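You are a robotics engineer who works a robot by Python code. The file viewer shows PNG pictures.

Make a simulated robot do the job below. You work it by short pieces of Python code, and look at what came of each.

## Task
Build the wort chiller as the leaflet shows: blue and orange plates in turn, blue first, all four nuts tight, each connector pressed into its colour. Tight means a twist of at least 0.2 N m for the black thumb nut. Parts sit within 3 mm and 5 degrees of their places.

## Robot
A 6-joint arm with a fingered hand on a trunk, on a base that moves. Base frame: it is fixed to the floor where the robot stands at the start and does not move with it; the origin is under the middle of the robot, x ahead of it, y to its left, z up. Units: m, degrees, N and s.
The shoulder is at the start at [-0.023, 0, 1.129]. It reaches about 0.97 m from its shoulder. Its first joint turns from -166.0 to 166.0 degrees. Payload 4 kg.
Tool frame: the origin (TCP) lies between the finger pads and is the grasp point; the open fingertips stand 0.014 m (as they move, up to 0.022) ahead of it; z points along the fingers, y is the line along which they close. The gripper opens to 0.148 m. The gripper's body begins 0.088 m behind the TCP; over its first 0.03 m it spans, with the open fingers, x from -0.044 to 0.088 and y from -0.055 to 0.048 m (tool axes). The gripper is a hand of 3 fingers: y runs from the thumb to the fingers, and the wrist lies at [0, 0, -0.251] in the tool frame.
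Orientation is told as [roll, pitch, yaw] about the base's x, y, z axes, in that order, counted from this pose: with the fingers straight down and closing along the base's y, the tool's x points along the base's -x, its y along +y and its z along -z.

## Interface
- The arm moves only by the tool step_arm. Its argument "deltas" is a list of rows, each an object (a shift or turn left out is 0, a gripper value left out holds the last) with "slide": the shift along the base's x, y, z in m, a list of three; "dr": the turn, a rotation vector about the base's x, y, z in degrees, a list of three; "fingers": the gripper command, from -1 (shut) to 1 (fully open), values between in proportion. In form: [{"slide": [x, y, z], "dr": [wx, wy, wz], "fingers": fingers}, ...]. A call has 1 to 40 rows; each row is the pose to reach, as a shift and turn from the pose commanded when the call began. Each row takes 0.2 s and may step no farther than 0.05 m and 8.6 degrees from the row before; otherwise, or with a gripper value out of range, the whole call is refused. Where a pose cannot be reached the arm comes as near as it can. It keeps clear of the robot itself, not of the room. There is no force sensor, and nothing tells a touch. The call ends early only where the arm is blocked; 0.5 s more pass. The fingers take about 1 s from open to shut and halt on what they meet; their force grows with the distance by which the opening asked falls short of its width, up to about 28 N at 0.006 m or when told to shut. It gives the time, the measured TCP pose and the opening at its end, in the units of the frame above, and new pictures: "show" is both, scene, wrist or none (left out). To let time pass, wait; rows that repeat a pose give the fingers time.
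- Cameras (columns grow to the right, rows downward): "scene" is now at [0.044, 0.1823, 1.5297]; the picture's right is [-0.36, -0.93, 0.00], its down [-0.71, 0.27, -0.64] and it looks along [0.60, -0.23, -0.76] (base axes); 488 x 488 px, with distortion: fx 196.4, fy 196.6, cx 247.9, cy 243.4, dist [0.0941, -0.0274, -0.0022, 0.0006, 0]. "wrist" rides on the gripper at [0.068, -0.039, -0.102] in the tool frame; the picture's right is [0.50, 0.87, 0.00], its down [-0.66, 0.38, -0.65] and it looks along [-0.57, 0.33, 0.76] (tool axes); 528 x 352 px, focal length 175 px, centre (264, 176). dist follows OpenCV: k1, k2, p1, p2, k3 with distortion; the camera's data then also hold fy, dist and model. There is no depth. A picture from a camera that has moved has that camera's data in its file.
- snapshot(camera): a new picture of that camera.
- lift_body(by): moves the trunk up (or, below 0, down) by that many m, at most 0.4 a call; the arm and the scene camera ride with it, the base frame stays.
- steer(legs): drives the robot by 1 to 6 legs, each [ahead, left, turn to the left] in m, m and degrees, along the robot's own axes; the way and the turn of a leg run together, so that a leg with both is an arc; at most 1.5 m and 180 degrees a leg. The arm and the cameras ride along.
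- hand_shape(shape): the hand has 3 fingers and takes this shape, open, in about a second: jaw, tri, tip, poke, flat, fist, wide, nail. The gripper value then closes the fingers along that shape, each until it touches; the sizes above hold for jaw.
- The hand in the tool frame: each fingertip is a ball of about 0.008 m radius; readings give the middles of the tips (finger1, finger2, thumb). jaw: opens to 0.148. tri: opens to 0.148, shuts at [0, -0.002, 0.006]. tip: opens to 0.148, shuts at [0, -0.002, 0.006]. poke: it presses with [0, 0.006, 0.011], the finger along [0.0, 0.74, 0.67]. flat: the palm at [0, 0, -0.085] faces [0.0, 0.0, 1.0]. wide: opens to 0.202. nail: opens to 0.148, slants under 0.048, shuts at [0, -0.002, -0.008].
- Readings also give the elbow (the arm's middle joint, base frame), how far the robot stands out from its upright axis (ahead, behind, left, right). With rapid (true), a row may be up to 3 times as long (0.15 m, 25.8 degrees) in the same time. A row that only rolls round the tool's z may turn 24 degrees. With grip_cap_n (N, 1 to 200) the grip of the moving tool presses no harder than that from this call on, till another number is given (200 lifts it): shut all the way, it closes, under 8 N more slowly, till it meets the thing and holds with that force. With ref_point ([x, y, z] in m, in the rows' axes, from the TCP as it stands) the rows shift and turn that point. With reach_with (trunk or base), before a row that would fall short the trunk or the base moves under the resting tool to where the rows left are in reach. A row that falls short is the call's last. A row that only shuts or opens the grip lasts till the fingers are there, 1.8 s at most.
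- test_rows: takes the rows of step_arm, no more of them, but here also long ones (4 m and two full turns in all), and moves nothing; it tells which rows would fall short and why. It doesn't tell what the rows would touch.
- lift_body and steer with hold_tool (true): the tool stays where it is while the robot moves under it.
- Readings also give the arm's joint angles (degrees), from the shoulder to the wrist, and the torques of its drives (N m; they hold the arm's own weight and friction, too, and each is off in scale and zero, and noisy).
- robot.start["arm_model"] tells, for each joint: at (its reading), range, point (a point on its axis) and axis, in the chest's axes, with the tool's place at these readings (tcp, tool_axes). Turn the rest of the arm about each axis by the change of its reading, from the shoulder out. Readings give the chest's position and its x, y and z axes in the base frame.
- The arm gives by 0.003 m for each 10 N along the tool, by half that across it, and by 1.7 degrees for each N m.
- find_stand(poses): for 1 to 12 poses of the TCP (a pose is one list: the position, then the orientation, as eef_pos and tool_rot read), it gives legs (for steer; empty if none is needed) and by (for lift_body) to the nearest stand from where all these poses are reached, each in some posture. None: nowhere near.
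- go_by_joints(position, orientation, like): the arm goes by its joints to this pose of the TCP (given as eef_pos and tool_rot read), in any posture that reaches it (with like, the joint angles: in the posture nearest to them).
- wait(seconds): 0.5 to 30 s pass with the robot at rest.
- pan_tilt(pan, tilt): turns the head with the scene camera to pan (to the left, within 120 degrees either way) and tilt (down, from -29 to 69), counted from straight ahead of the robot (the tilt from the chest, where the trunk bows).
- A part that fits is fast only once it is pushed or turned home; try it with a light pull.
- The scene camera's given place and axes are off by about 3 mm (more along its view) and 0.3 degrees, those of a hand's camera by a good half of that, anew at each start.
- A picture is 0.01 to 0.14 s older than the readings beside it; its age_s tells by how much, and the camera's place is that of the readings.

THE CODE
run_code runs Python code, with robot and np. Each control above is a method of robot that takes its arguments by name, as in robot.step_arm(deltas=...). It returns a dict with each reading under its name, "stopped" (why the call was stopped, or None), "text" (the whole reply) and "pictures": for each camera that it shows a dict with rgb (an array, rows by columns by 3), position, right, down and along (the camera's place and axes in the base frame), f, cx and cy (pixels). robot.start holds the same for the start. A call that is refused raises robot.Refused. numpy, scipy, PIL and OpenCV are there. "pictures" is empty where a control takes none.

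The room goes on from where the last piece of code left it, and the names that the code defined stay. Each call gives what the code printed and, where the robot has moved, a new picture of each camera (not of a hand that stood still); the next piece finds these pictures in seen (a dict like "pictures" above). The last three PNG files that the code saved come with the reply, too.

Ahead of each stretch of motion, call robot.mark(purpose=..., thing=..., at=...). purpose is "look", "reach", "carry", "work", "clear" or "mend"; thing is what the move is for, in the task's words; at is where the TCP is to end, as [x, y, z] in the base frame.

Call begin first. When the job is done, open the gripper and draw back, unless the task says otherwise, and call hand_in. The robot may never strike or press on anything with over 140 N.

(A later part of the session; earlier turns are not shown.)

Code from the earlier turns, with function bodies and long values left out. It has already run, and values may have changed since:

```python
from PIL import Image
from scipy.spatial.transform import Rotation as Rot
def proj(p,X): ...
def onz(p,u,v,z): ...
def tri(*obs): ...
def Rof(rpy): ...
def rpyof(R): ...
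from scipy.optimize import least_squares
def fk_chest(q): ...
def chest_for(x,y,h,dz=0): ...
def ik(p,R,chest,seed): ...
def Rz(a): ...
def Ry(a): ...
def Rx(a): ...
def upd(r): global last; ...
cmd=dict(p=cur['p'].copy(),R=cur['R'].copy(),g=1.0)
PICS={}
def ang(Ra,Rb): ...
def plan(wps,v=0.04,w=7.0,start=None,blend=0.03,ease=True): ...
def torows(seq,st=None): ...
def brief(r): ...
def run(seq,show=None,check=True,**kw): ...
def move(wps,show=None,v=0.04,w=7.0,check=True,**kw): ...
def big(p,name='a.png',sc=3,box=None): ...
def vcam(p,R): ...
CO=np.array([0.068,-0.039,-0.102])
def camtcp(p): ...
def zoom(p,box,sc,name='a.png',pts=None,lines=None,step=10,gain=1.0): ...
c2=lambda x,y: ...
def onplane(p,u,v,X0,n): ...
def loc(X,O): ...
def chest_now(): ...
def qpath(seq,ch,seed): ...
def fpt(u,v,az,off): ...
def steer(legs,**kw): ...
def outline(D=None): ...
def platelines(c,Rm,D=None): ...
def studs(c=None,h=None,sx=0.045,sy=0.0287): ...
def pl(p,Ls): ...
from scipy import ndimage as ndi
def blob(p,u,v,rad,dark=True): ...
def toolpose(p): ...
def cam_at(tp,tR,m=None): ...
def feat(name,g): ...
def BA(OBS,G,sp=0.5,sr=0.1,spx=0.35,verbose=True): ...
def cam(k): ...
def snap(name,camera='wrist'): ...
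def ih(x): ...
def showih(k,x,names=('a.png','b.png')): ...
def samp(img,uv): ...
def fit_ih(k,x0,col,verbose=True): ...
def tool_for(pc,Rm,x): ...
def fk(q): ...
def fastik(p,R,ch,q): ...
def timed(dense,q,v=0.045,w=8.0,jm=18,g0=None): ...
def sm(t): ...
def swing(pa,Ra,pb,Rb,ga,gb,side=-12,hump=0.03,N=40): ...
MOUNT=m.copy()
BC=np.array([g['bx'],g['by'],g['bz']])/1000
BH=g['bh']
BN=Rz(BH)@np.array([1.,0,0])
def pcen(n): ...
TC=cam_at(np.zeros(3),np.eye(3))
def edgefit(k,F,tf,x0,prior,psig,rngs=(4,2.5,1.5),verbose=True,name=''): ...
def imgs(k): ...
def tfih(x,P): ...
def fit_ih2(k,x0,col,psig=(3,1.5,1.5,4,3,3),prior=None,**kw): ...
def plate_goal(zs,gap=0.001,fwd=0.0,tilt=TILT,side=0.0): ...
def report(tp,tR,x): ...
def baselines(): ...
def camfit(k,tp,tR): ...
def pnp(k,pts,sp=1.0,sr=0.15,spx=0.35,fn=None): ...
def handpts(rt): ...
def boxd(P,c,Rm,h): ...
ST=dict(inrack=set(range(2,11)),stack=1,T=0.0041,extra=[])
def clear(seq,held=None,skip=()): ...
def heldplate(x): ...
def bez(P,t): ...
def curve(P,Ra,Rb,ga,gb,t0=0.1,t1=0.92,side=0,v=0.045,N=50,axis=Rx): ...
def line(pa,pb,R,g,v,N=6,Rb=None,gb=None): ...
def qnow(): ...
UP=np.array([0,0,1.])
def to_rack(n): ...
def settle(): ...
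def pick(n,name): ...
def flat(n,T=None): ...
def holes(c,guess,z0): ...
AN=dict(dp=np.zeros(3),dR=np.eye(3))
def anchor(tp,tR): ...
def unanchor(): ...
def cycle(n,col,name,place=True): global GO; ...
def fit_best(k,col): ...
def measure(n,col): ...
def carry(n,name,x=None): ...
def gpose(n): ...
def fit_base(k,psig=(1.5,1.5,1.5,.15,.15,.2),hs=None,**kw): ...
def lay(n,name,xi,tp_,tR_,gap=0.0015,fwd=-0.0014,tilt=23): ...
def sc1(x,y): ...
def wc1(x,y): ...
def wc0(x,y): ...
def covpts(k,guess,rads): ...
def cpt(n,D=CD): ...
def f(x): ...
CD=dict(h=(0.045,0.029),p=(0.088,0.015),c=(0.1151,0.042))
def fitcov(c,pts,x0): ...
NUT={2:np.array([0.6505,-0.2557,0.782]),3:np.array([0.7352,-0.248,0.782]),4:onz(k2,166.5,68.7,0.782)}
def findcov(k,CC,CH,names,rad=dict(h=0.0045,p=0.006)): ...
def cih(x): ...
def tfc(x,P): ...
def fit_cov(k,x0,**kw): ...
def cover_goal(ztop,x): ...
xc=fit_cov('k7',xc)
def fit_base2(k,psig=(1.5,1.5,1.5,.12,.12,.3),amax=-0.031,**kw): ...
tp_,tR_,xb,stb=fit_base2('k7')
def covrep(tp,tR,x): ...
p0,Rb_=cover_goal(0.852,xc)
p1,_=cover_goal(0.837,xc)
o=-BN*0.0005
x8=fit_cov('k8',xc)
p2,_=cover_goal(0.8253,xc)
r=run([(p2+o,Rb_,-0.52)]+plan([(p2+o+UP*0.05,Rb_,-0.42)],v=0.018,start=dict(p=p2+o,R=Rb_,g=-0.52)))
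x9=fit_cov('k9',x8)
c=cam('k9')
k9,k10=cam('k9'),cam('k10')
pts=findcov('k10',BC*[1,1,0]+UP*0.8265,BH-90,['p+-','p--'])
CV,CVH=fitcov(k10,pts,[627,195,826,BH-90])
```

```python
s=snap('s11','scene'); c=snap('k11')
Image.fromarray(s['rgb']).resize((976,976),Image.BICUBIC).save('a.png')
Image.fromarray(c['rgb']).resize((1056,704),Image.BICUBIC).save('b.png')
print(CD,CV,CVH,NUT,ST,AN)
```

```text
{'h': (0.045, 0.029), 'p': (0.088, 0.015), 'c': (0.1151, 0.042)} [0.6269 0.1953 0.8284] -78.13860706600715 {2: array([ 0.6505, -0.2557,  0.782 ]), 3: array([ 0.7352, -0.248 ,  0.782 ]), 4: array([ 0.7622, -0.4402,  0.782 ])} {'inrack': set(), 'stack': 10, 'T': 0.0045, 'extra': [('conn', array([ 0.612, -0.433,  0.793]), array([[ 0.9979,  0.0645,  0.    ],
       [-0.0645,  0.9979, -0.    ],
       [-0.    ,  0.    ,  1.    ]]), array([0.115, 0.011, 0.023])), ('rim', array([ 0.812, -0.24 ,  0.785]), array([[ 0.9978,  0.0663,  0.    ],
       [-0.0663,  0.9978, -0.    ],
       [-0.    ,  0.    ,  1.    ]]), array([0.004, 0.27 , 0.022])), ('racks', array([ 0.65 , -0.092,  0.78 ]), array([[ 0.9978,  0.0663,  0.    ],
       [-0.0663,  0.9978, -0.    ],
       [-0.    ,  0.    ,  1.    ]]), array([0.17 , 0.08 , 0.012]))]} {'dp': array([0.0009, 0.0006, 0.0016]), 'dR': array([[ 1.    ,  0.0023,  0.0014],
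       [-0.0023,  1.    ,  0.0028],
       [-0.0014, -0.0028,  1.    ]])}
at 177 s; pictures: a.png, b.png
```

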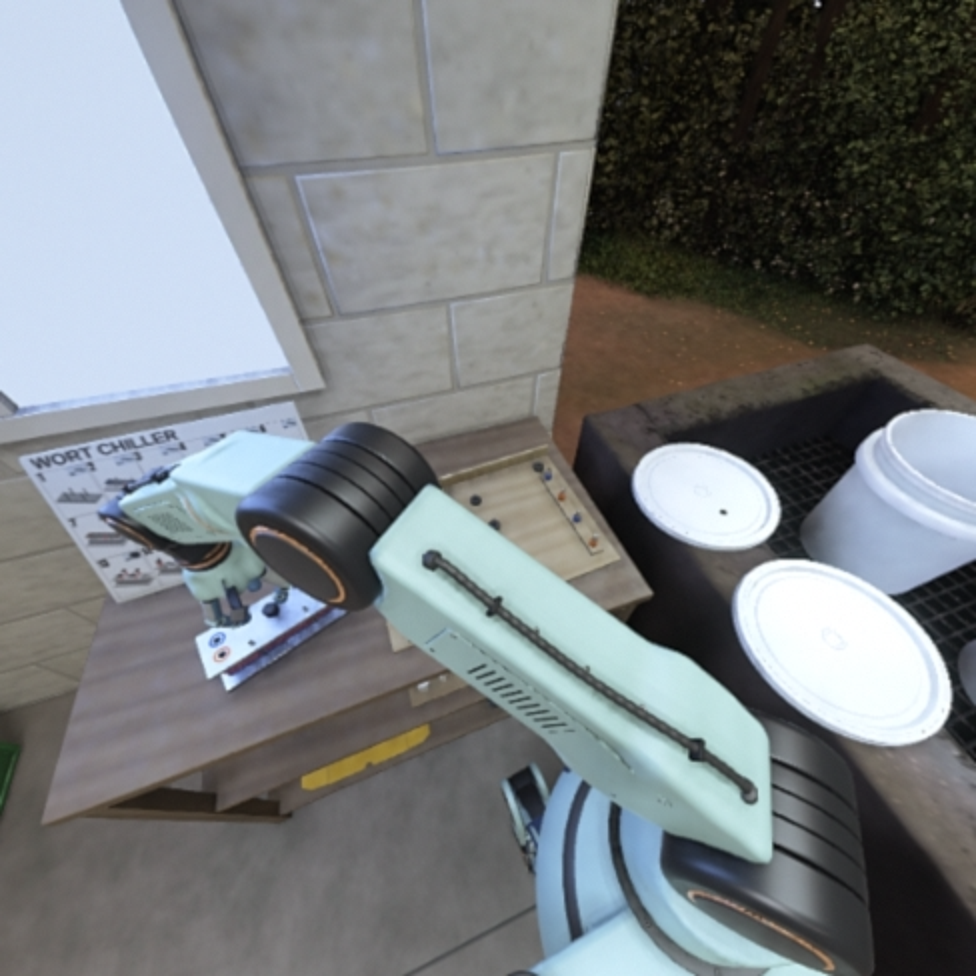

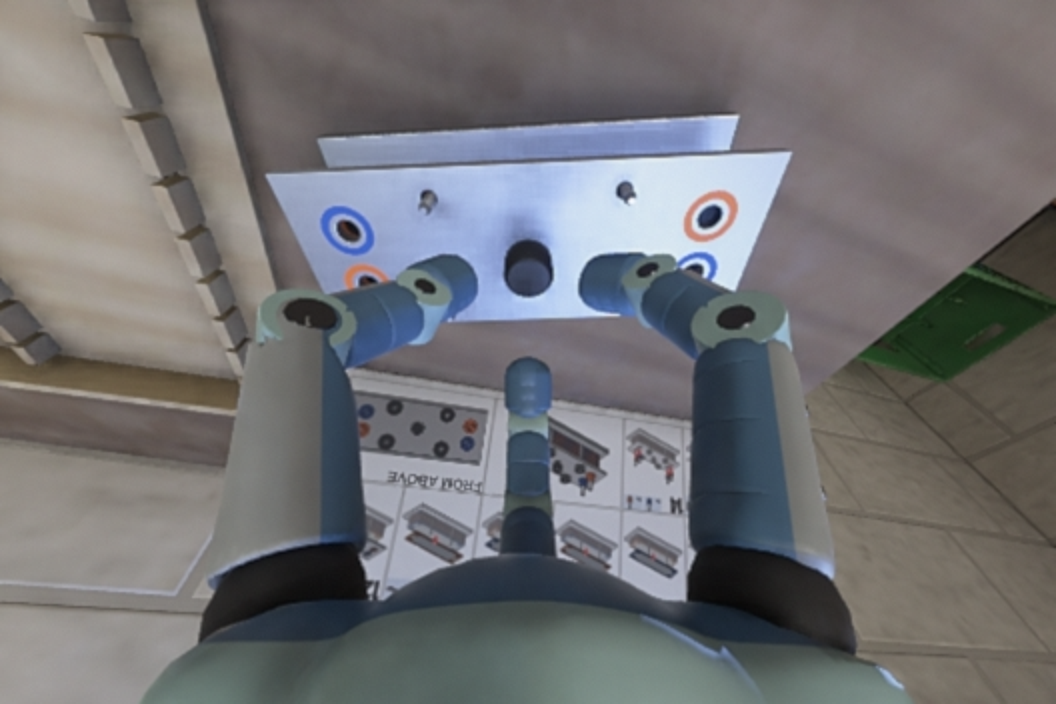

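```python
for k,uv in (('k3',(455.3,163)),('k4',(406.4,169)),('k5',(421.3,185.3))):
    c=cam(k);print(k,onz(c,*uv,0.782).round(4),c['tp'].round(3),rpyof(c['tR']).round(1))
c=cam('k4');zoom(c,(370,130,450,210),10,'a.png',gain=1.8)
c=cam('k2');Image.fromarray(c['rgb']).resize((1056,704),Image.BICUBIC).save('b.png')
c=cam('k5');Image.fromarray(c['rgb']).resize((1056,704),Image.BICUBIC).save('c.png')
print(TC,CO,MOUNT)
```

```text
k3 [ 0.4974 -0.2838  0.782 ] [ 0.691 -0.342  0.827] [-0.2 -0.  52.1]
k4 [ 0.4979 -0.2844  0.782 ] [ 0.638 -0.338  0.82 ] [-0.2 -0.  52.1]
k5 [ 0.4964 -0.2826  0.782 ] [ 0.637 -0.338  0.797] [-0.2 -0.  52.2]
{'position': array([ 0.068 , -0.0386, -0.1034]), 'right': array([0.4986, 0.8669, 0.0011]), 'down': array([-0.6567,  0.3785, -0.6523]), 'along': array([-0.5659,  0.3244,  0.758 ]), 'f': np.float64(174.86627522085504), 'cx': 264.0, 'cy': 176.0} [ 0.068 -0.039 -0.102] [-0.0327  0.4429 -1.3874  0.1184  0.0709  0.2113  0.1663]
at 177 s; pictures: a.png, b.png, c.png
```

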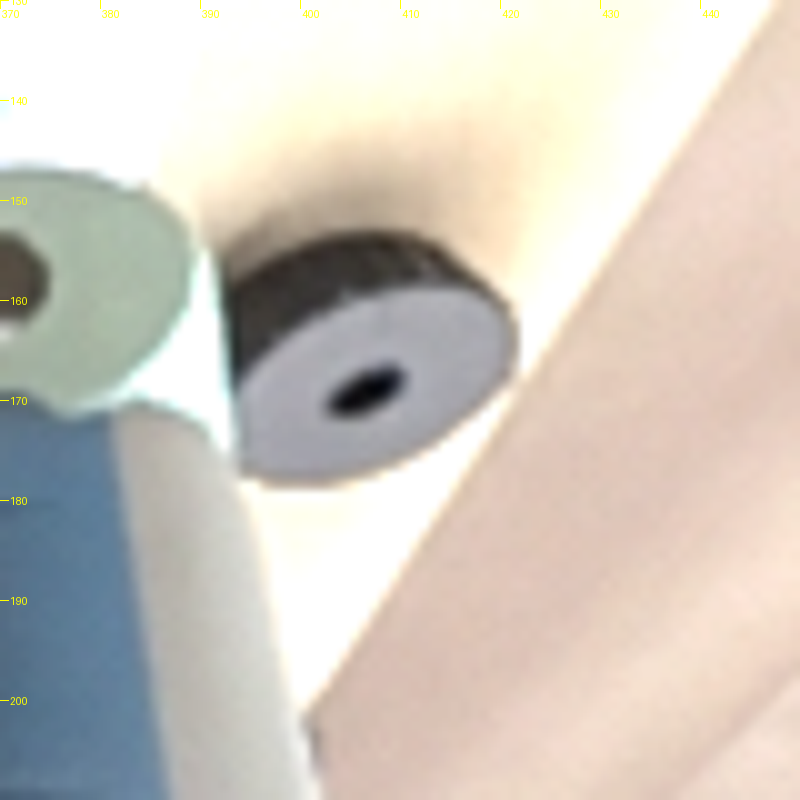

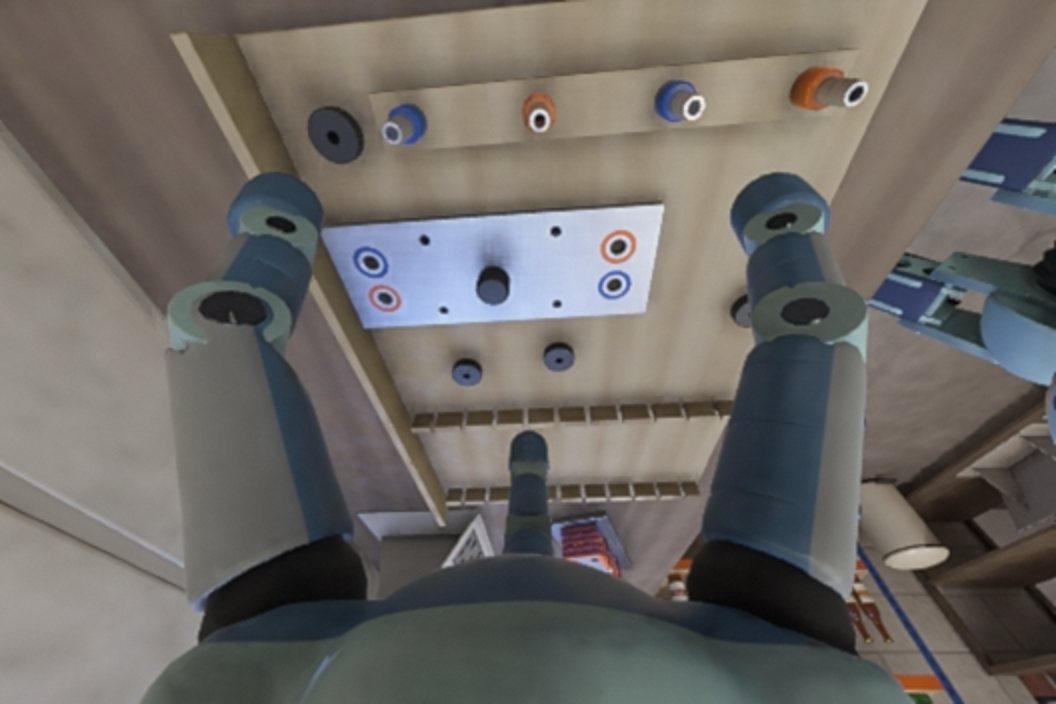

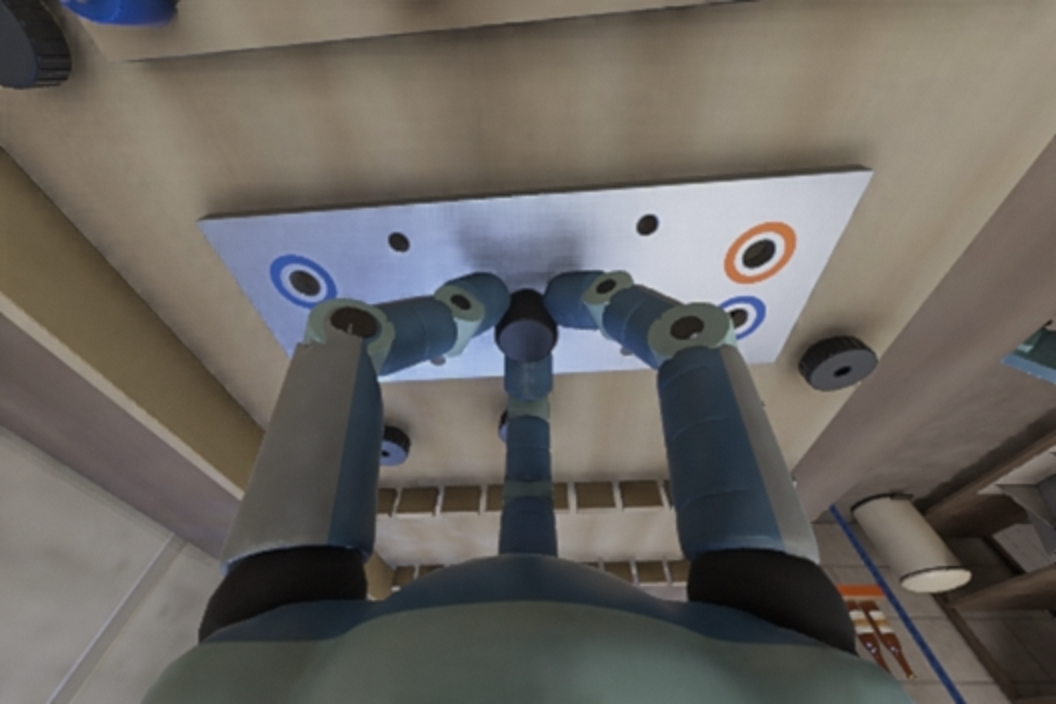

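```python
unanchor()
NUT[1]=np.array([0.4975,-0.284,0.782])
def Ry_(y): return Rof([0,0,y])
goal=np.r_[NUT[2][:2],0.815]
P=[cmd['p'].copy(),np.array([0.63,0.08,0.905]),np.r_[NUT[2][:2]+[0,0.03],0.90],goal]
dense=curve(P,cmd['R'],Ry_(62),cmd['g'],-0.42,t0=0.03,t1=0.85,v=0.045)
seq,Q=timed(dense,qnow(),v=0.045,w=8.0,jm=18)
print(len(seq),Q[-1].round(1));print(clear(seq))
t=robot.test_rows(deltas=torows(seq));print(t['text'])
```

```text
13 [   0.2   44.3   94.1    0.    34.1 -157.4]
stud:40 stud:42 stud:56 stack:70 stack:86 racks:87 racks:84 racks:79 racks:73 racks:64 racks:50 racks:46 table:38
every row is in reach
fingertips at the last pose, as now bent (base frame): [[0.626, -0.271, 0.81], [0.65, -0.227, 0.81], [0.676, -0.269, 0.81]]
at 177 s; pictures: scene, wrist
```

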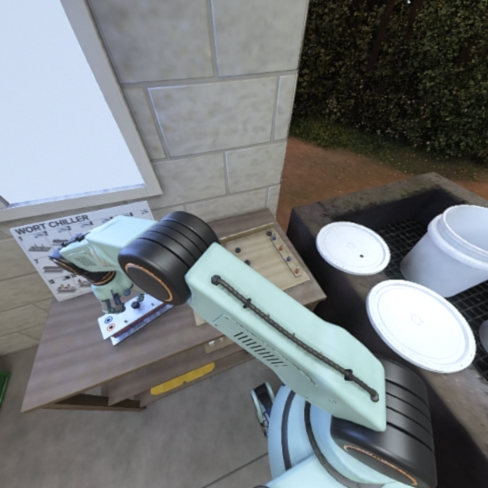

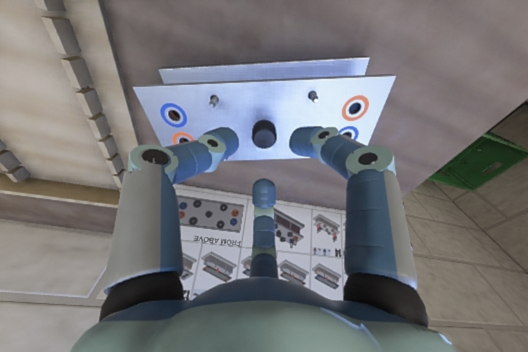

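```python
robot.mark(purpose='reach',thing='black thumb nut',at=[float(NUT[2][0]),float(NUT[2][1]),0.786])
run(seq);settle();upd(robot.wait(seconds=0.5)) if False else None
c=snap('n1a');print(proj(c,NUT[2]),c['tp'])
zoom(c,(204,90,324,190),8,'a.png',pts=proj(c,np.array([NUT[2]])),gain=1.5)
```

```text
t=180.2 p=[0.6518, -0.2589, 0.8155] rot=[0.1, 0.1, 62.2] gap=0.0414 q=[0.4, 44.5, 0.0, 93.6, 0.1, 34.6, -157.8] stopped=None err mm [ 1.3 -3.2  0.5] deg 0.24
[[264.6999 144.4418]] [ 0.6516 -0.2578  0.8149]
at 180 s; pictures: scene, wrist, a.png
```

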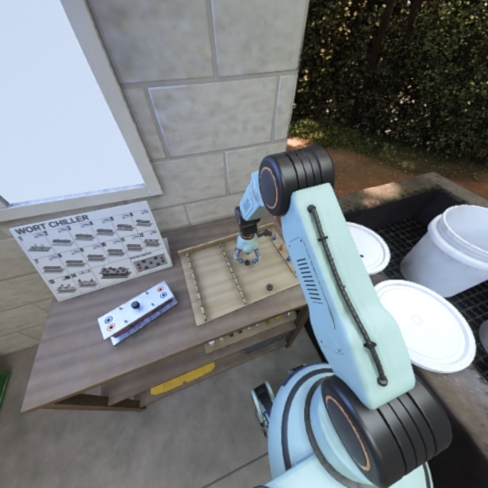

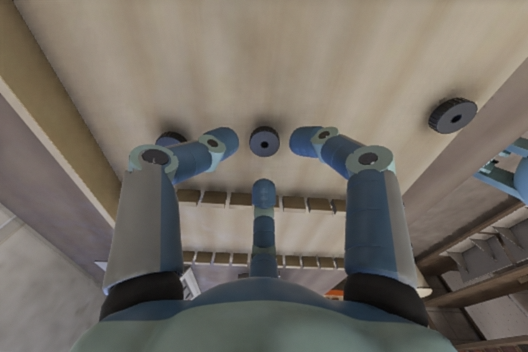

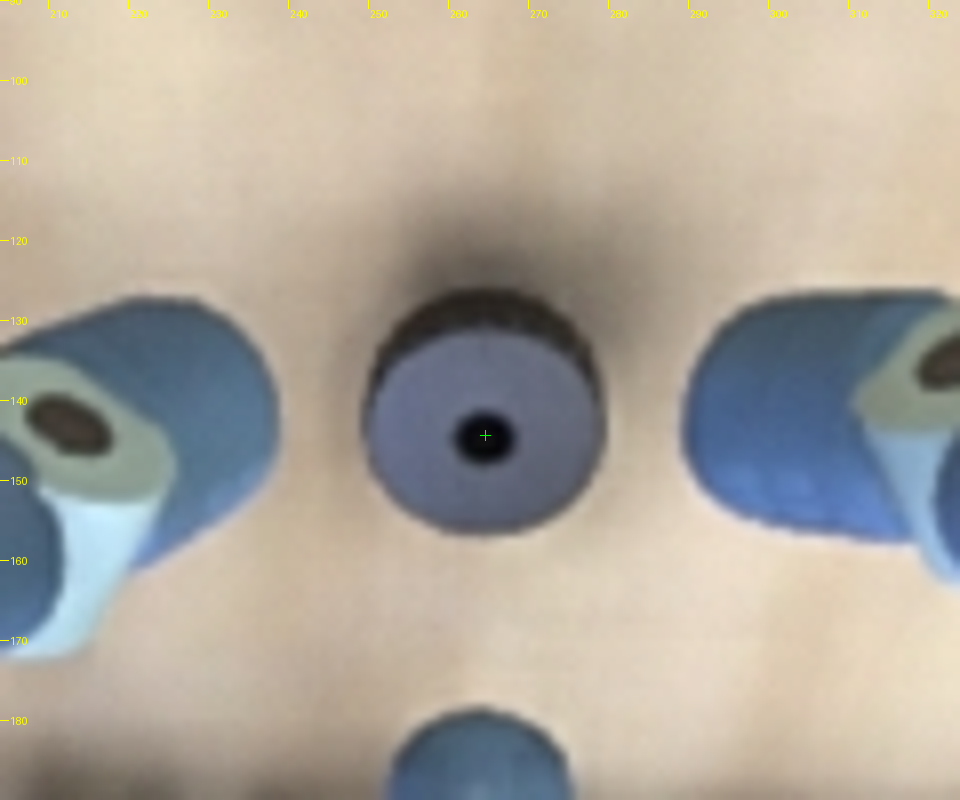

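```python
print(camtcp(PICS['n1a'])[0].round(4),camtcp(seen['wrist'])[0].round(4),cmd['p'])
c2=snap('n1b');print(camtcp(PICS['n1b'])[0].round(4))
def camonly(k,w=0.5):
    p=PICS[k];a,Ra=camtcp(p);tp=w*a+(1-w)*p['cp'];tR=Rot.from_matrix(np.array([Ra,p['cR']])).mean().as_matrix()
    c=cam_at(tp,tR);c['rgb']=p['rgb'];c['tp']=tp;c['tR']=tR;return c
for k in('n1a','n1b'):
    c=camonly(k);b=blob(c,264.6,144.6,6);b1=blob(c,455.5,118.5,6);print(b,onz(c,*b[:2],0.782).round(4),b1,onz(c,*b1[:2],0.782).round(4))
print(tri((c,*b1[:2]),(cam('k3'),455.3,163),(cam('k4'),406.4,169),(cam('k5'),421.3,185.3)))
c_=cam('k2');bb=blob(c_,279.3,178.8,3);print(bb,tri((c,*b[:2]),(c_,*bb[:2])))
def circ(C,r,R=np.eye(3),n=48): return np.array([C+R@np.array([r*np.cos(a),r*np.sin(a),0]) for a in np.linspace(0,2*np.pi,n+1)])
X=onz(c,*b[:2],0.782)
zoom(c,(234,110,294,170),14,'a.png',lines=[proj(c,circ(X,0.013)),proj(c,circ(X-[0,0,0.012],0.013)),proj(c,circ(X,0.0033))],gain=1.5)
X1=onz(c,*b1[:2],0.782)
zoom(c,(420,85,490,145),14,'b.png',lines=[proj(c,circ(X1,0.013)),proj(c,circ(X1-[0,0,0.012],0.013)),proj(c,circ(X1,0.0033))],gain=1.5)
```

```text
[ 0.6524 -0.2587  0.8143] [ 0.6524 -0.2587  0.8143] [ 0.6505 -0.2557  0.815 ]
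[ 0.6524 -0.2587  0.8143]
(np.float64(264.65), np.float64(144.89), np.float64(36.6)) [ 0.6504 -0.2548  0.782 ] (np.float64(456.24), np.float64(118.93), np.float64(47.1)) [ 0.4976 -0.2835  0.782 ]
(np.float64(264.64), np.float64(144.9), np.float64(36.5)) [ 0.6504 -0.2548  0.782 ] (np.float64(456.24), np.float64(118.94), np.float64(47.5)) [ 0.4976 -0.2835  0.782 ]
(array([ 0.4974, -0.2837,  0.782 ]), [0.0002, 0.0002, 0.0006, 0.0007])
(np.float64(279.72), np.float64(180.32), np.float64(13.6)) (array([ 0.6504, -0.2546,  0.7816]), [0.0, 0.0])
at 180 s; pictures: a.png, b.png
```

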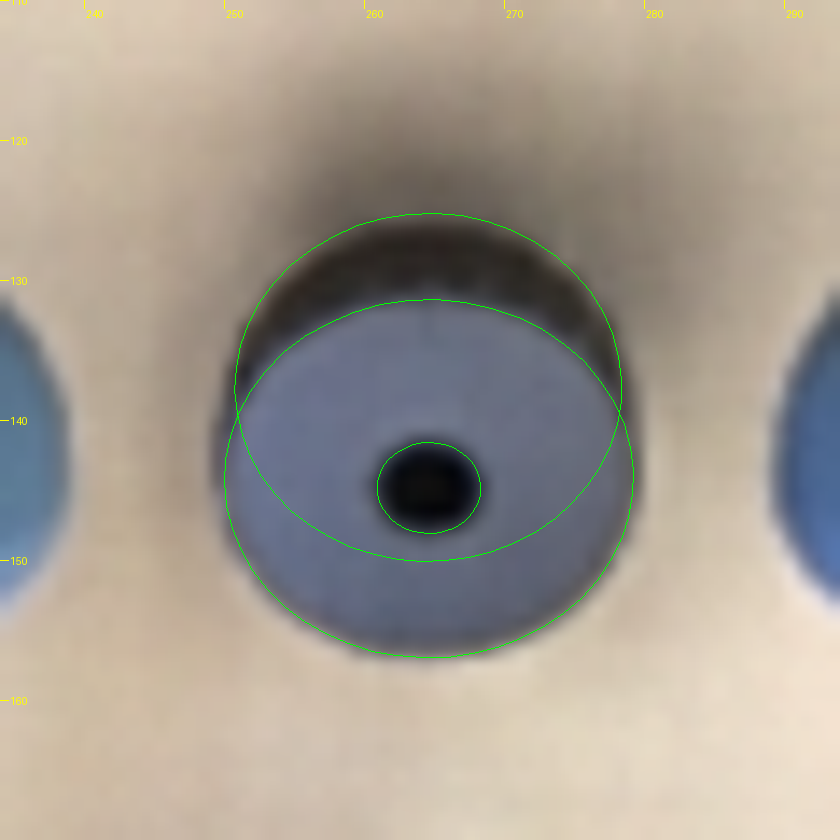

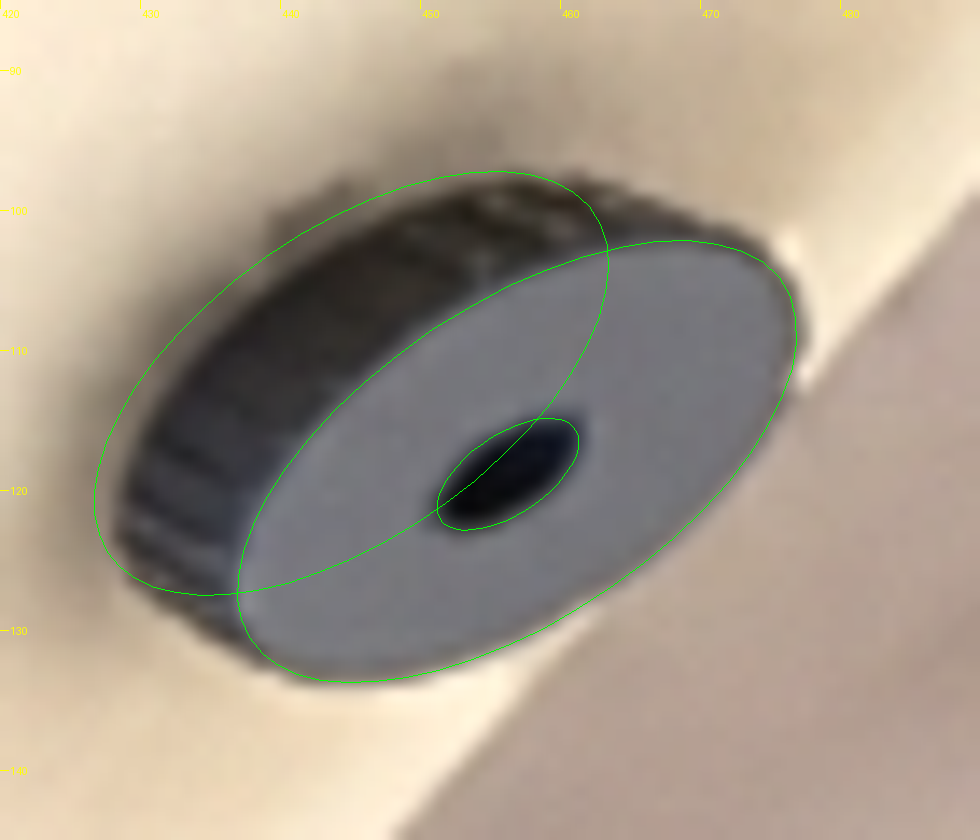

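```python
print(last['text'])
t=robot.test_rows(deltas=[dict(slide=[0,0,0])]);print(t['text'])
for k in ['k3','k4','k5','k6','k7','k8','k9','k10','k11','p10a','p10c','p10e','g10']:
    p=PICS[k];print(k,((camtcp(p)[0]-p['cp'])*1000).round(1),((p['tp']-p['cp'])*1000).round(1))
```

```text
time: 180.2
eef_pos: [0.6518, -0.2589, 0.8155]
tool_rot: [0.1, 0.1, 62.2]
finger_gap: 0.0414
shape: tri
fingertips: [[0.0254, 0.0147, 0.0063], [-0.0251, 0.0136, 0.0064], [-0.0004, -0.0287, 0.0063]]
joint angles: [0.4, 44.5, 0.0, 93.6, 0.1, 34.6, -157.8]
joint torques: [-1.33, -21.02, -0.81, -4.74, 0.0, -0.05, -0.05]
elbow: [0.4237, -0.2346, 1.3303]
joints allow a turn about the tool's z of: [330.0, -10.0]
trunk travel left (down, up): [-0.278, 0.039]
robot x, y, heading: [0.1351, -0.2064, -5.3]
stands out: [0.589, 0.276, 0.355, 0.26]
chest position: [0.0805, -0.2014, 1.1322]
chest axes: [[0.9875, -0.0911, -0.1288], [0.0919, 0.9958, 0.0], [0.1283, -0.0118, 0.9917]]
head pan, tilt: [-21.1, 49.9]
every row is in reach
fingertips at the last pose, as now bent (base frame): [[0.626, -0.271, 0.81], [0.65, -0.227, 0.81], [0.676, -0.269, 0.81]]
k3 [ 0.8 -0.7 -0.4] [ 1.2 -0.4 -0.3]
k4 [ 0.8 -1.4  0.2] [ 0.1 -0.5  1.5]
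k5 [-0.  -0.3  1.4] [-1.  -0.7  0.9]
k6 [0.3 0.1 0.6] [-0.7 -0.2  1.3]
k7 [0.8 0.3 2. ] [-0.4  0.8  1.3]
k8 [-0.8 -1.   0. ] [-0.4 -0.3 -0.6]
k9 [ 0.2 -1.4  2.7] [-1.1  0.   2.2]
k10 [-1.6 -1.9 -0.5] [-2.3 -1.9 -1.1]
k11 [-1.6 -1.9 -0.5] [-2.3 -1.9 -1.1]
p10a [-0.1  1.3 -0.3] [ 0.8  1.  -0.6]
p10c [-1.9 -0.8  0.9] [-3.2 -1.8 -0.5]
p10e [-2.  -1.5  1.5] [-1.3 -1.6  1.2]
g10 [-0.3  1.6  1. ] [1.  0.2 1.1]
at 180 s; pictures: scene, wrist
```

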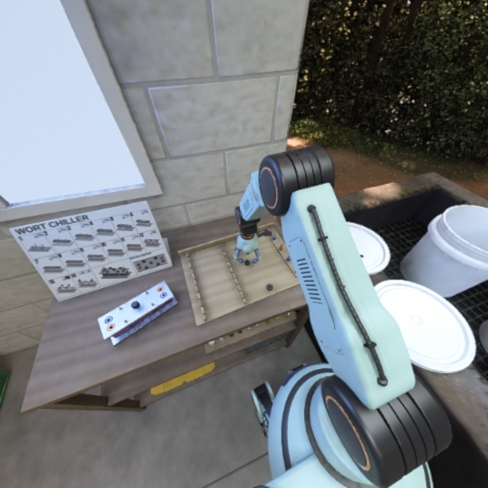

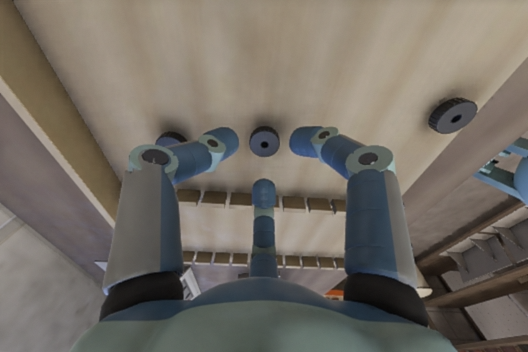

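```python
p0=cmd['p'].copy();pg=np.array([0.6506,-0.2557,0.7862]);R=cmd['R']
seq=[(p0+(pg-p0)*t,R,g) for t,g in((0.3,-0.43),(0.62,-0.45),(0.87,-0.48),(1,-0.5))]
seq+=[(pg,R,-0.5),(pg,R,-1.0)]
r=run(seq,grip_cap_n=12);print(r['fingertips'],r['joint torques'])
c=snap('n1c');zoom(c,(204,110,324,210),8,'a.png',gain=1.5)
```

```text
t=182.3 p=[0.6505, -0.2565, 0.7872] rot=[0.2, 0.1, 62.0] gap=0.0221 q=[0.3, 47.7, 0.0, 93.1, -0.1, 31.9, -157.5] stopped=None err mm [-0.1 -0.8  1. ] deg 0.22
[[0.0161, 0.0097, 0.0061], [-0.0159, 0.0091, 0.0052], [0.0, -0.017, 0.0052]] [-0.98, -21.2, -0.64, -4.47, 0.06, 0.02, -0.07]
at 182 s; pictures: scene, wrist, a.png
```

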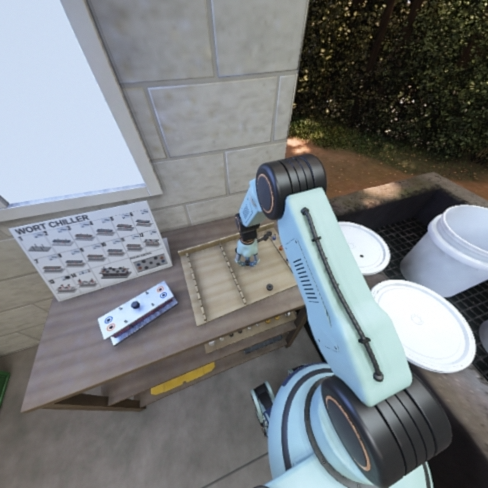

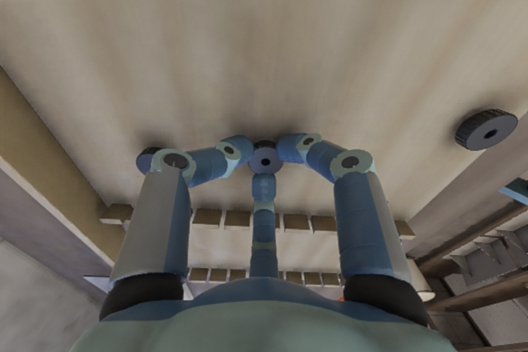

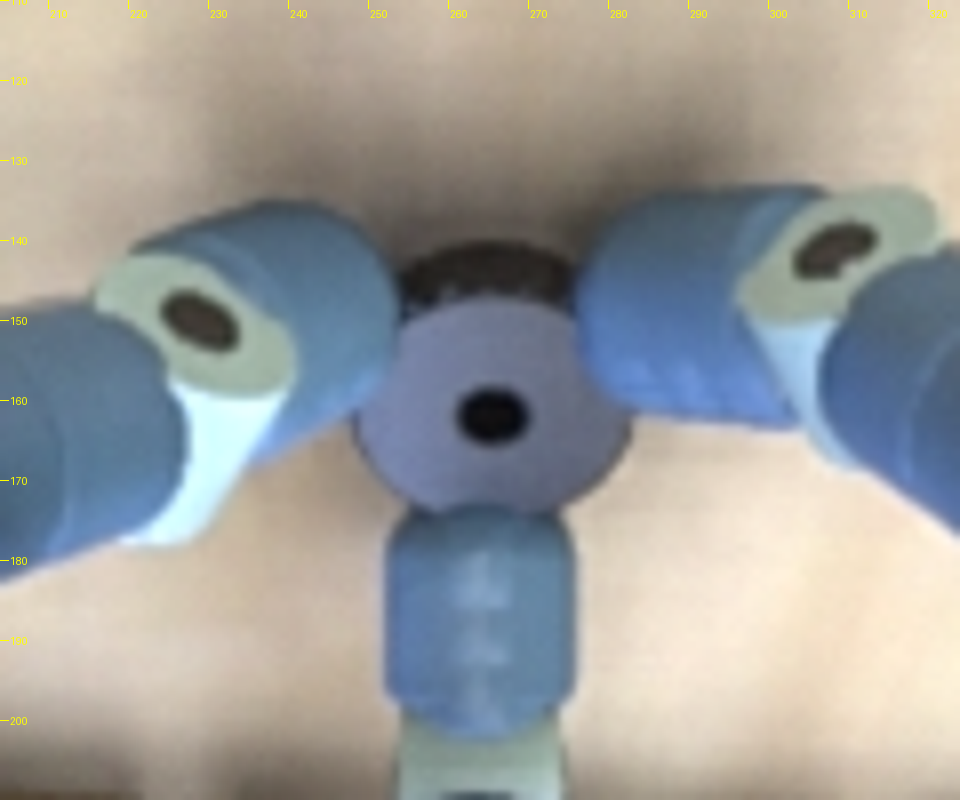

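```python
c=cam('n1c');b=blob(c,265.4,161.8,7);print(b)
ct=dict(TC,rgb=c['rgb'])
for z in(0.003,0.004,0.005,0.006,0.007):print(z,(onz(ct,*b[:2],z)*1000).round(2))
b1=blob(c,491,134,7);print(b1,tri((c,*b1[:2]),(camonly('n1a',1.0),456.24,118.93),(cam('k3'),455.3,163),(cam('k4'),406.4,169)),onz(c,*b1[:2],0.782))
X1=onz(c,*b1[:2],0.782)
zoom(c,(448,100,528,160),12,'b.png',lines=[proj(c,circ(X1,0.013)),proj(c,circ(X1-[0,0,0.010],0.013)),proj(c,circ(X1,0.0033))],gain=1.8)
X=onz(ct,*b[:2],0.005)
zoom(ct,(234,125,294,185),14,'a.png',lines=[proj(ct,circ(X,0.013)),proj(ct,circ(X+[0,0,0.010],0.013))],gain=1.8)
print(c['tp'],camtcp(PICS['n1c'])[0])
```

```text
(np.float64(265.69), np.float64(162.12), np.float64(48.5))
0.003 [1.11 1.22 3.  ]
0.004 [0.48 1.6  4.  ]
0.005 [-0.15  1.97  5.  ]
0.006 [-0.78  2.34  6.  ]
0.007 [-1.41  2.72  7.  ]
(np.float64(490.57), np.float64(134.22), np.float64(61.0)) (array([ 0.4982, -0.2844,  0.7822]), [0.0008, 0.001, 0.0004, 0.0002]) [ 0.4973 -0.2834  0.782 ]
[ 0.6506 -0.2561  0.7869] [ 0.6506 -0.2562  0.7872]
at 182 s; pictures: b.png, a.png
```

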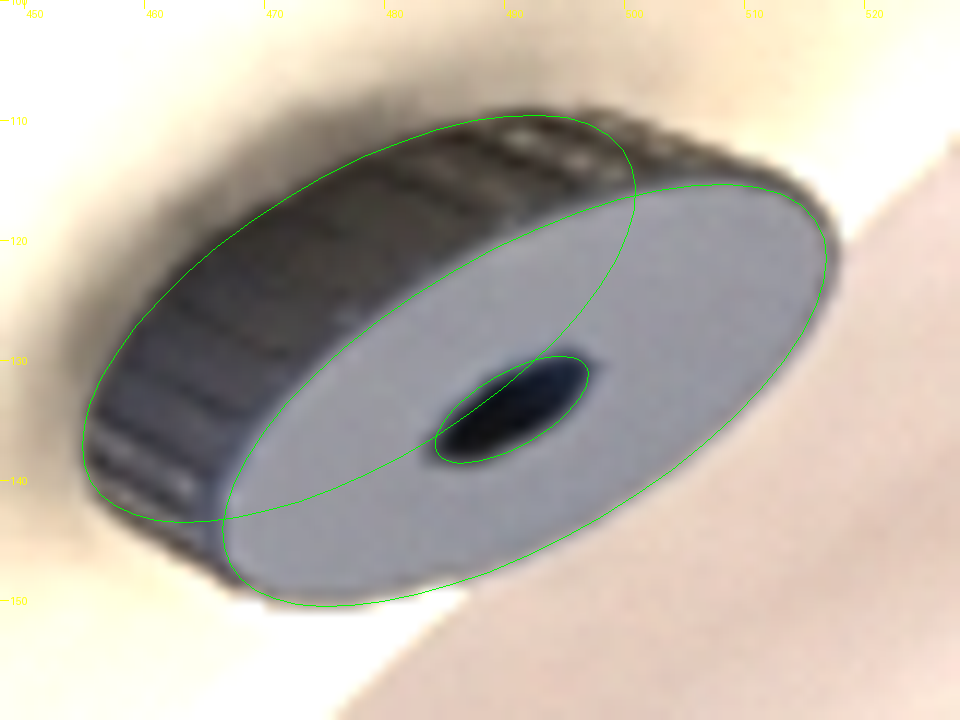

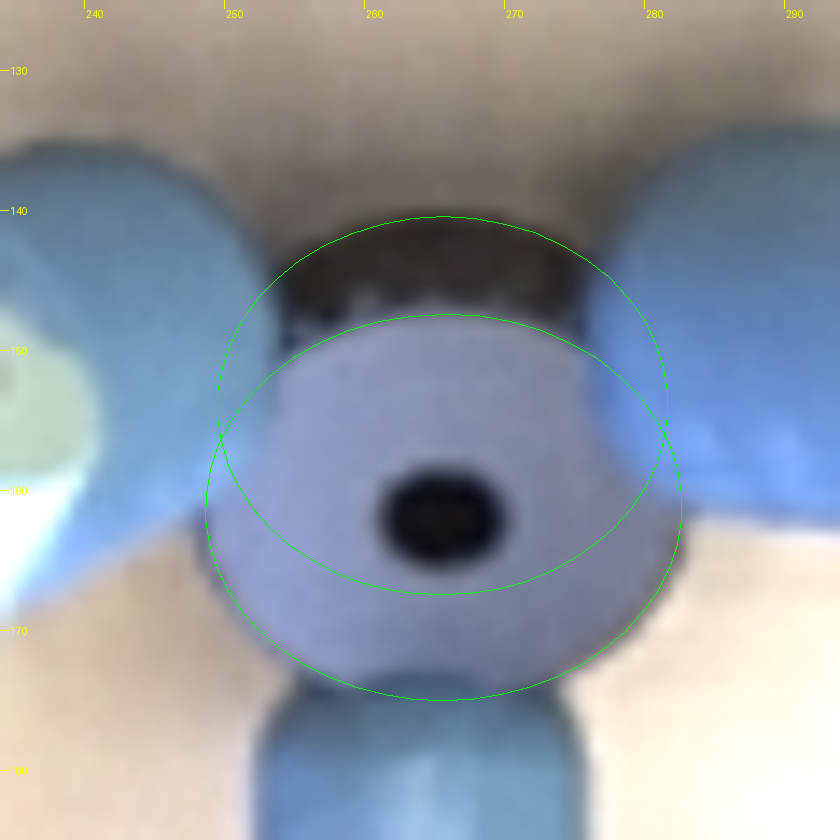

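```python
T1=np.array([0.609,0.145,0.8415])
robot.mark(purpose='carry',thing='black thumb nut',at=[0.609,0.145,0.856])
p0=cmd['p'].copy();R=cmd['R']
seq=[(p0+[0,0,dz],R,-1.0) for dz in(0.005,0.013,0.024,0.032)]
r=run(seq);print(r['fingertips'],r['joint torques'])
c=snap('n1d');ct=dict(TC,rgb=c['rgb']);b=blob(c,265.4,161.8,7);print(b)
X=onz(ct,*b[:2],0.0045)
zoom(ct,(234,125,294,185),14,'a.png',lines=[proj(ct,circ(X,0.013)),proj(ct,circ(X+[0,0,0.010],0.013))],gain=1.8)
```

```text
t=183.6 p=[0.6509, -0.2566, 0.821] rot=[0.2, 0.1, 62.0] gap=0.0222 q=[0.3, 43.8, 0.0, 94.2, -0.1, 34.7, -157.5] stopped=None err mm [ 0.3 -0.9  2.8] deg 0.22
[[0.0161, 0.0097, 0.0061], [-0.0159, 0.0091, 0.0052], [0.0, -0.0172, 0.0044]] [-0.83, -20.57, -0.61, -4.98, 0.09, 0.1, -0.11]
(np.float64(266.08), np.float64(162.35), np.float64(50.4))
at 184 s; pictures: scene, wrist, a.png
```

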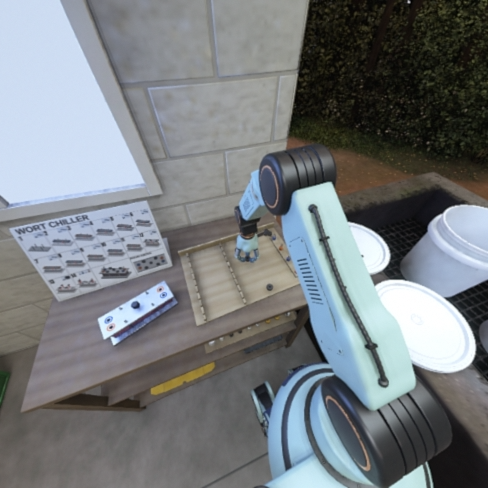

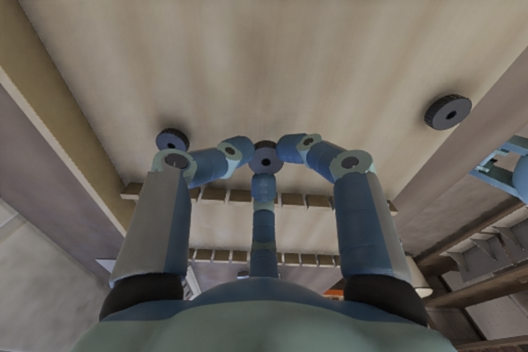

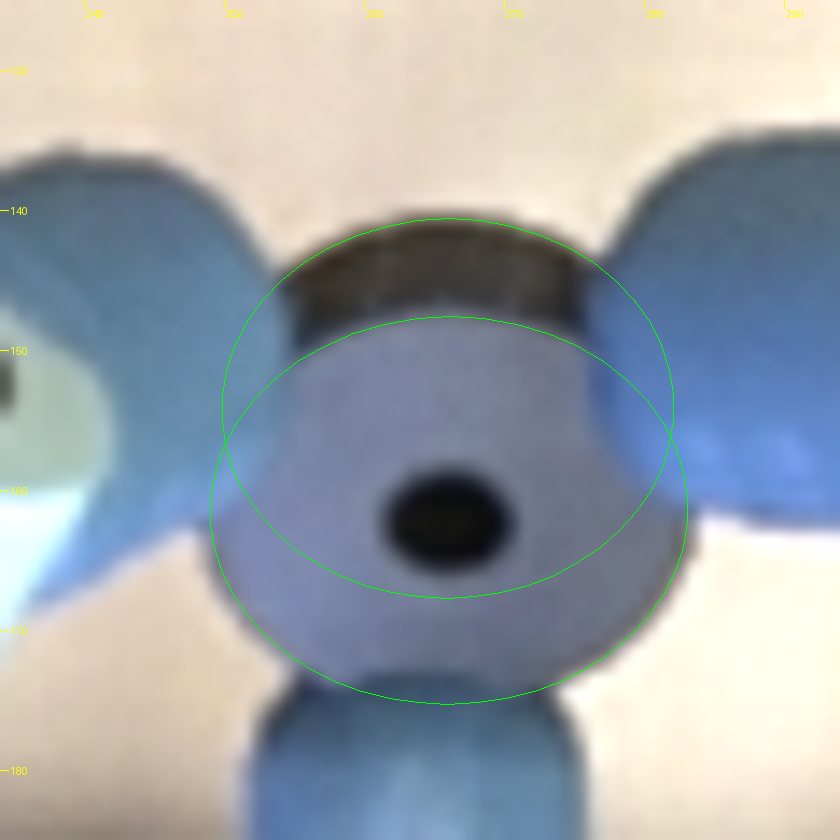

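```python
goal=np.array([T1[0],T1[1],0.883])
P=[cmd['p'].copy(),cmd['p']+[0,0.03,0.075],np.array([0.615,0.03,0.905]),goal]
dense=curve(P,cmd['R'],Ry_(108),-1,-1,t0=0.03,t1=0.95,v=0.042)
seq,Q=timed(dense,qnow(),v=0.045,w=8.0,jm=18)
# soften the stop
seq=seq[:-1]+[(0.25*seq[-2][0]+0.75*seq[-1][0],seq[-1][1],-1),seq[-1]]
print(len(seq),Q[-1].round(1),Q[:,5].min());print(clear([(p,R,-0.68) for p,R,g in seq]))
r=run(seq);print(r['fingertips'])
c=snap('n1e');Image.fromarray(c['rgb']).resize((1056,704),Image.BICUBIC).save('b.png')
zoom(c,(224,100,304,180),12,'a.png',pts=proj(c,np.array([T1])),gain=1.2)
```

```text
13 [ -40.5   46.8   77.6   -6.3   50.2 -159. ] -160.75917211057558
racks:53 racks:53 racks:63 racks:72 racks:78 racks:82 racks:85 stack:82 stack:64 stud:50 stud:32 stud:31 stud:31
t=186.8 p=[0.609, 0.1437, 0.8813] rot=[-0.1, -0.1, 108.2] gap=0.0221 q=[-40.5, 46.6, 0.0, 78.1, -6.2, 49.8, -159.1] stopped=None err mm [ 0.  -1.3 -1.7] deg 0.24
[[0.0161, 0.0097, 0.0061], [-0.0158, 0.0099, 0.0052], [0.0, -0.0172, 0.0044]]
at 187 s; pictures: scene, wrist, b.png, a.png
```

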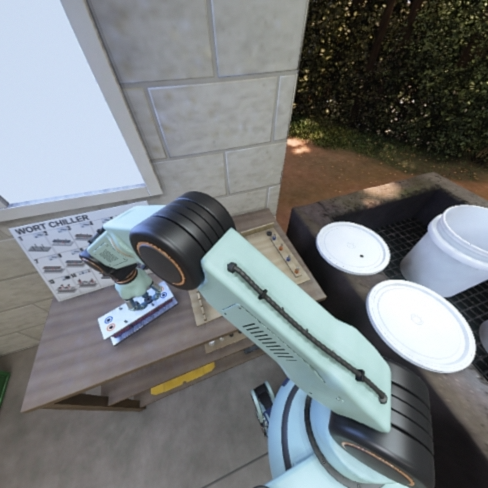

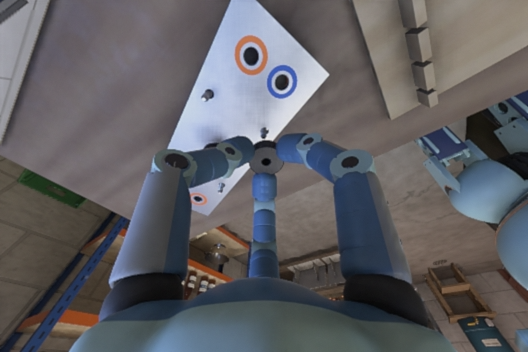

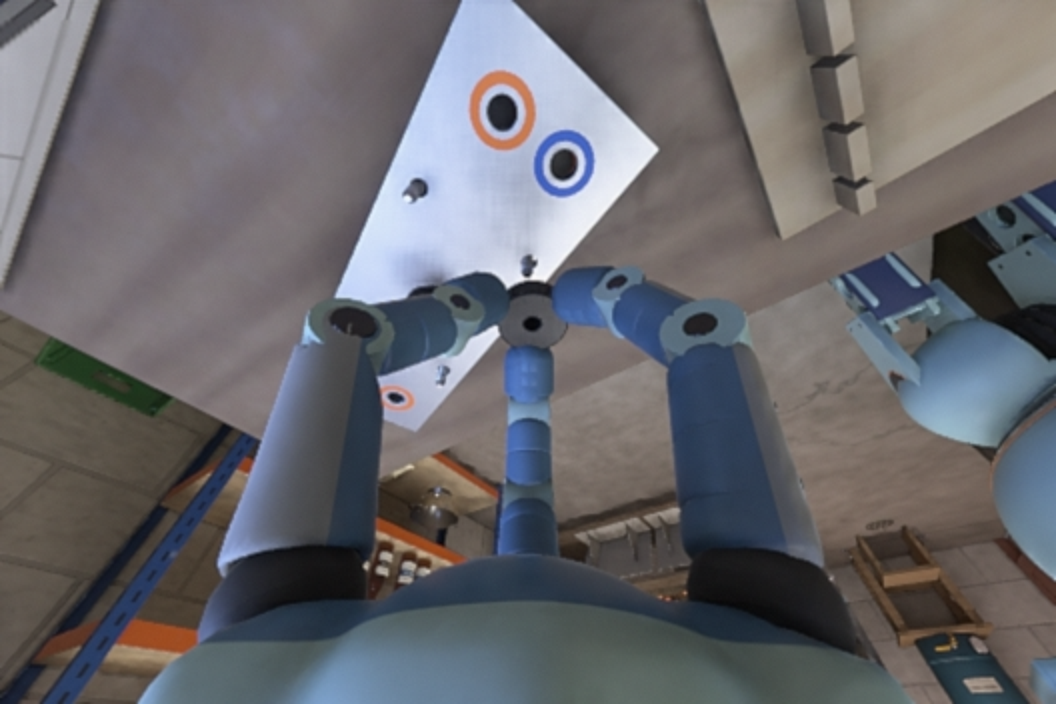

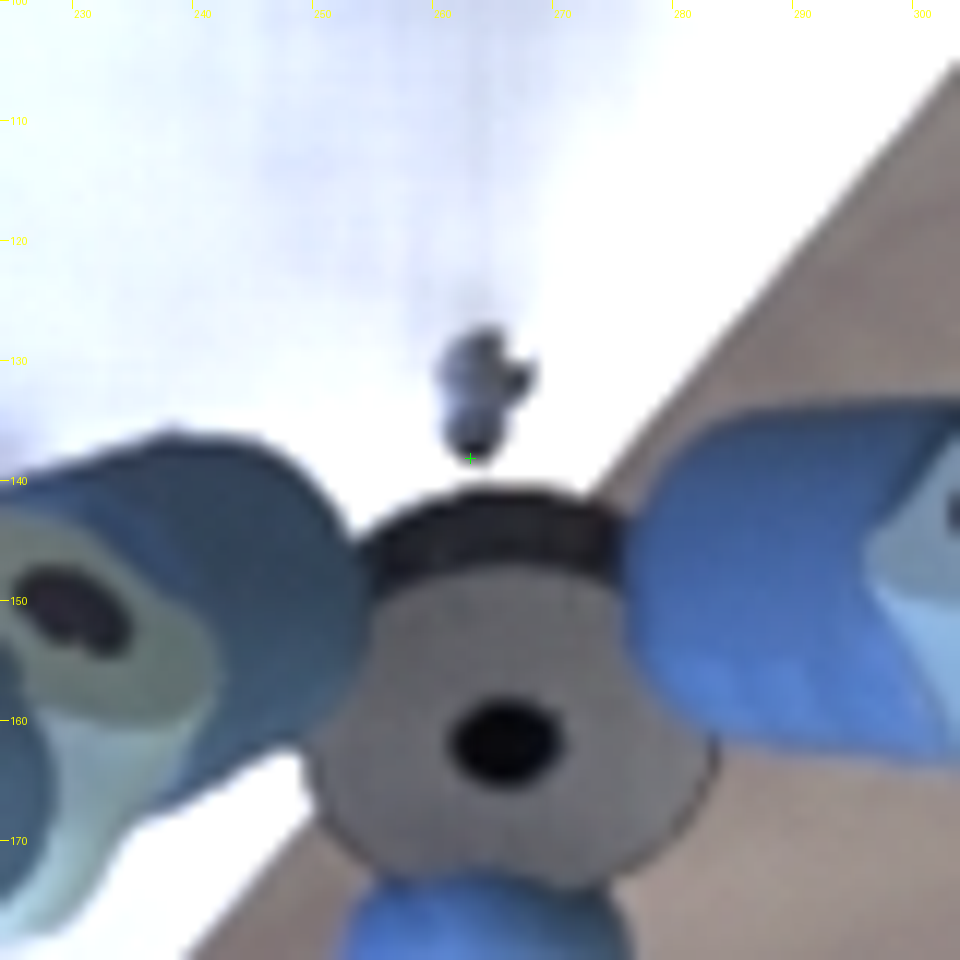

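```python
def ringpts(c,C,r0,r1,R=np.eye(3),n=36,mask=None):
    """sub-pixel mid points of a coloured ring (chroma centroid along radial lines)"""
    rgb=c['rgb'].astype(float);ch=np.abs(rgb[...,0]-rgb[...,2]*0.93)
    out=[]
    for a in np.linspace(0,2*np.pi,n,endpoint=False):
        e=R@np.array([np.cos(a),np.sin(a),0]);rs=np.linspace(r0,r1,31);uv=proj(c,C+rs[:,None]*e)
        if uv.min()<1 or uv[:,0].max()>526 or uv[:,1].max()>350:continue
        col=np.stack([ndi.map_coordinates(rgb[...,k],[uv[:,1]-.5,uv[:,0]-.5],order=1) for k in range(3)],1)
        w=np.abs(col[:,0]-col[:,2]*0.93)
        if w.max()<50 or col[-1].min()<110:continue
        w=np.clip(w-0.4*w.max(),0,None);r=(w*rs).sum()/w.sum();out.append(proj(c,C+r*e)[0])
    return np.array(out)
def covfit(k,names,extra={},x0=None,sig=(3,3,2,.2,.2,1.0),show=True):
    """pose of the tool in the cover model frame (CV,CVH) from rings and extra points"""
    tp,tR=toolpose(PICS[k]);rgb=PICS[k]['rgb']
    def pose(x):return tp+x[:3]/1000,Rot.from_rotvec(x[3:6],degrees=True).as_matrix()@tR
    x=np.r_[np.zeros(6),9.3] if x0 is None else x0
    for it in range(3):
        c=cam_at(*pose(x));c['rgb']=rgb
        RP={n:ringpts(c,CV+Rz(CVH)@cpt(n),0.0062,0.0135) for n in names};RP={n:v for n,v in RP.items() if len(v)>5}
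        def f(x):
            c=cam_at(*pose(x));o=[]
            for n,uv in RP.items():
                C=CV+Rz(CVH)@cpt(n);P=np.array([onz(c,u,v,CV[2]) for u,v in uv]);s=174.7/((C-c['position'])@c['along'])
                o.append((np.linalg.norm(P-C,axis=1)-x[6]/1000)*s/0.6)
            for n,(X,uv) in extra.items():o.append((proj(c,X)[0]-uv)/0.4)
            return np.r_[np.concatenate(o),x[:6]/np.array(sig),(x[6]-RR_[0])/RR_[1]]
        r=least_squares(f,x,loss='soft_l1');x=r.x
    c=cam_at(*pose(x));c['rgb']=rgb;c['tp'],c['tR']=pose(x)
    print('covfit',x.round(2),{n:len(v) for n,v in RP.items()},'rms',np.sqrt((r.fun[:-7]**2).mean()).round(2),{n:(proj(c,X)[0]-uv).round(1) for n,(X,uv) in extra.items()})
    return c
RR_=(9.3,2)
cc=lambda n:CV+Rz(CVH)@cpt(n)
c=covfit('n1e',['p++','p+-','p--'])
def studlines(c,T,r=0.0025):
    return [proj(c,circ(T,0.0015)),proj(c,circ(T-[0,0,0.0035],r)),proj(c,circ(np.r_[T[:2],CV[2]],r))]
HN={1:'h+-',2:'h--',3:'h++',4:'h-+'}
L=[];
for i in HN:L+=studlines(c,cc(HN[i])+[0,0,0.0135])+[proj(c,circ(cc(HN[i]),0.00365))]
L+=[proj(c,np.array([cc(n) for n in('c++','c+-','c--','c-+','c++')]))]+[proj(c,circ(cc(n),0.0093)) for n in('p++','p+-','p--','p-+')]
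zoom(c,(190,20,340,150),7,'a.png',lines=L)
zoom(c,(250,120,280,150),28,'b.png',lines=L,step=2)
zoom(c,(180,170,240,220),16,'c.png',lines=L,step=5)
```

```text
covfit [-0.01  0.23  1.58  0.15  0.04  0.06 10.49] {'p++': 36, 'p+-': 36, 'p--': 27} rms 0.12 {}
at 187 s; pictures: a.png, b.png, c.png
```

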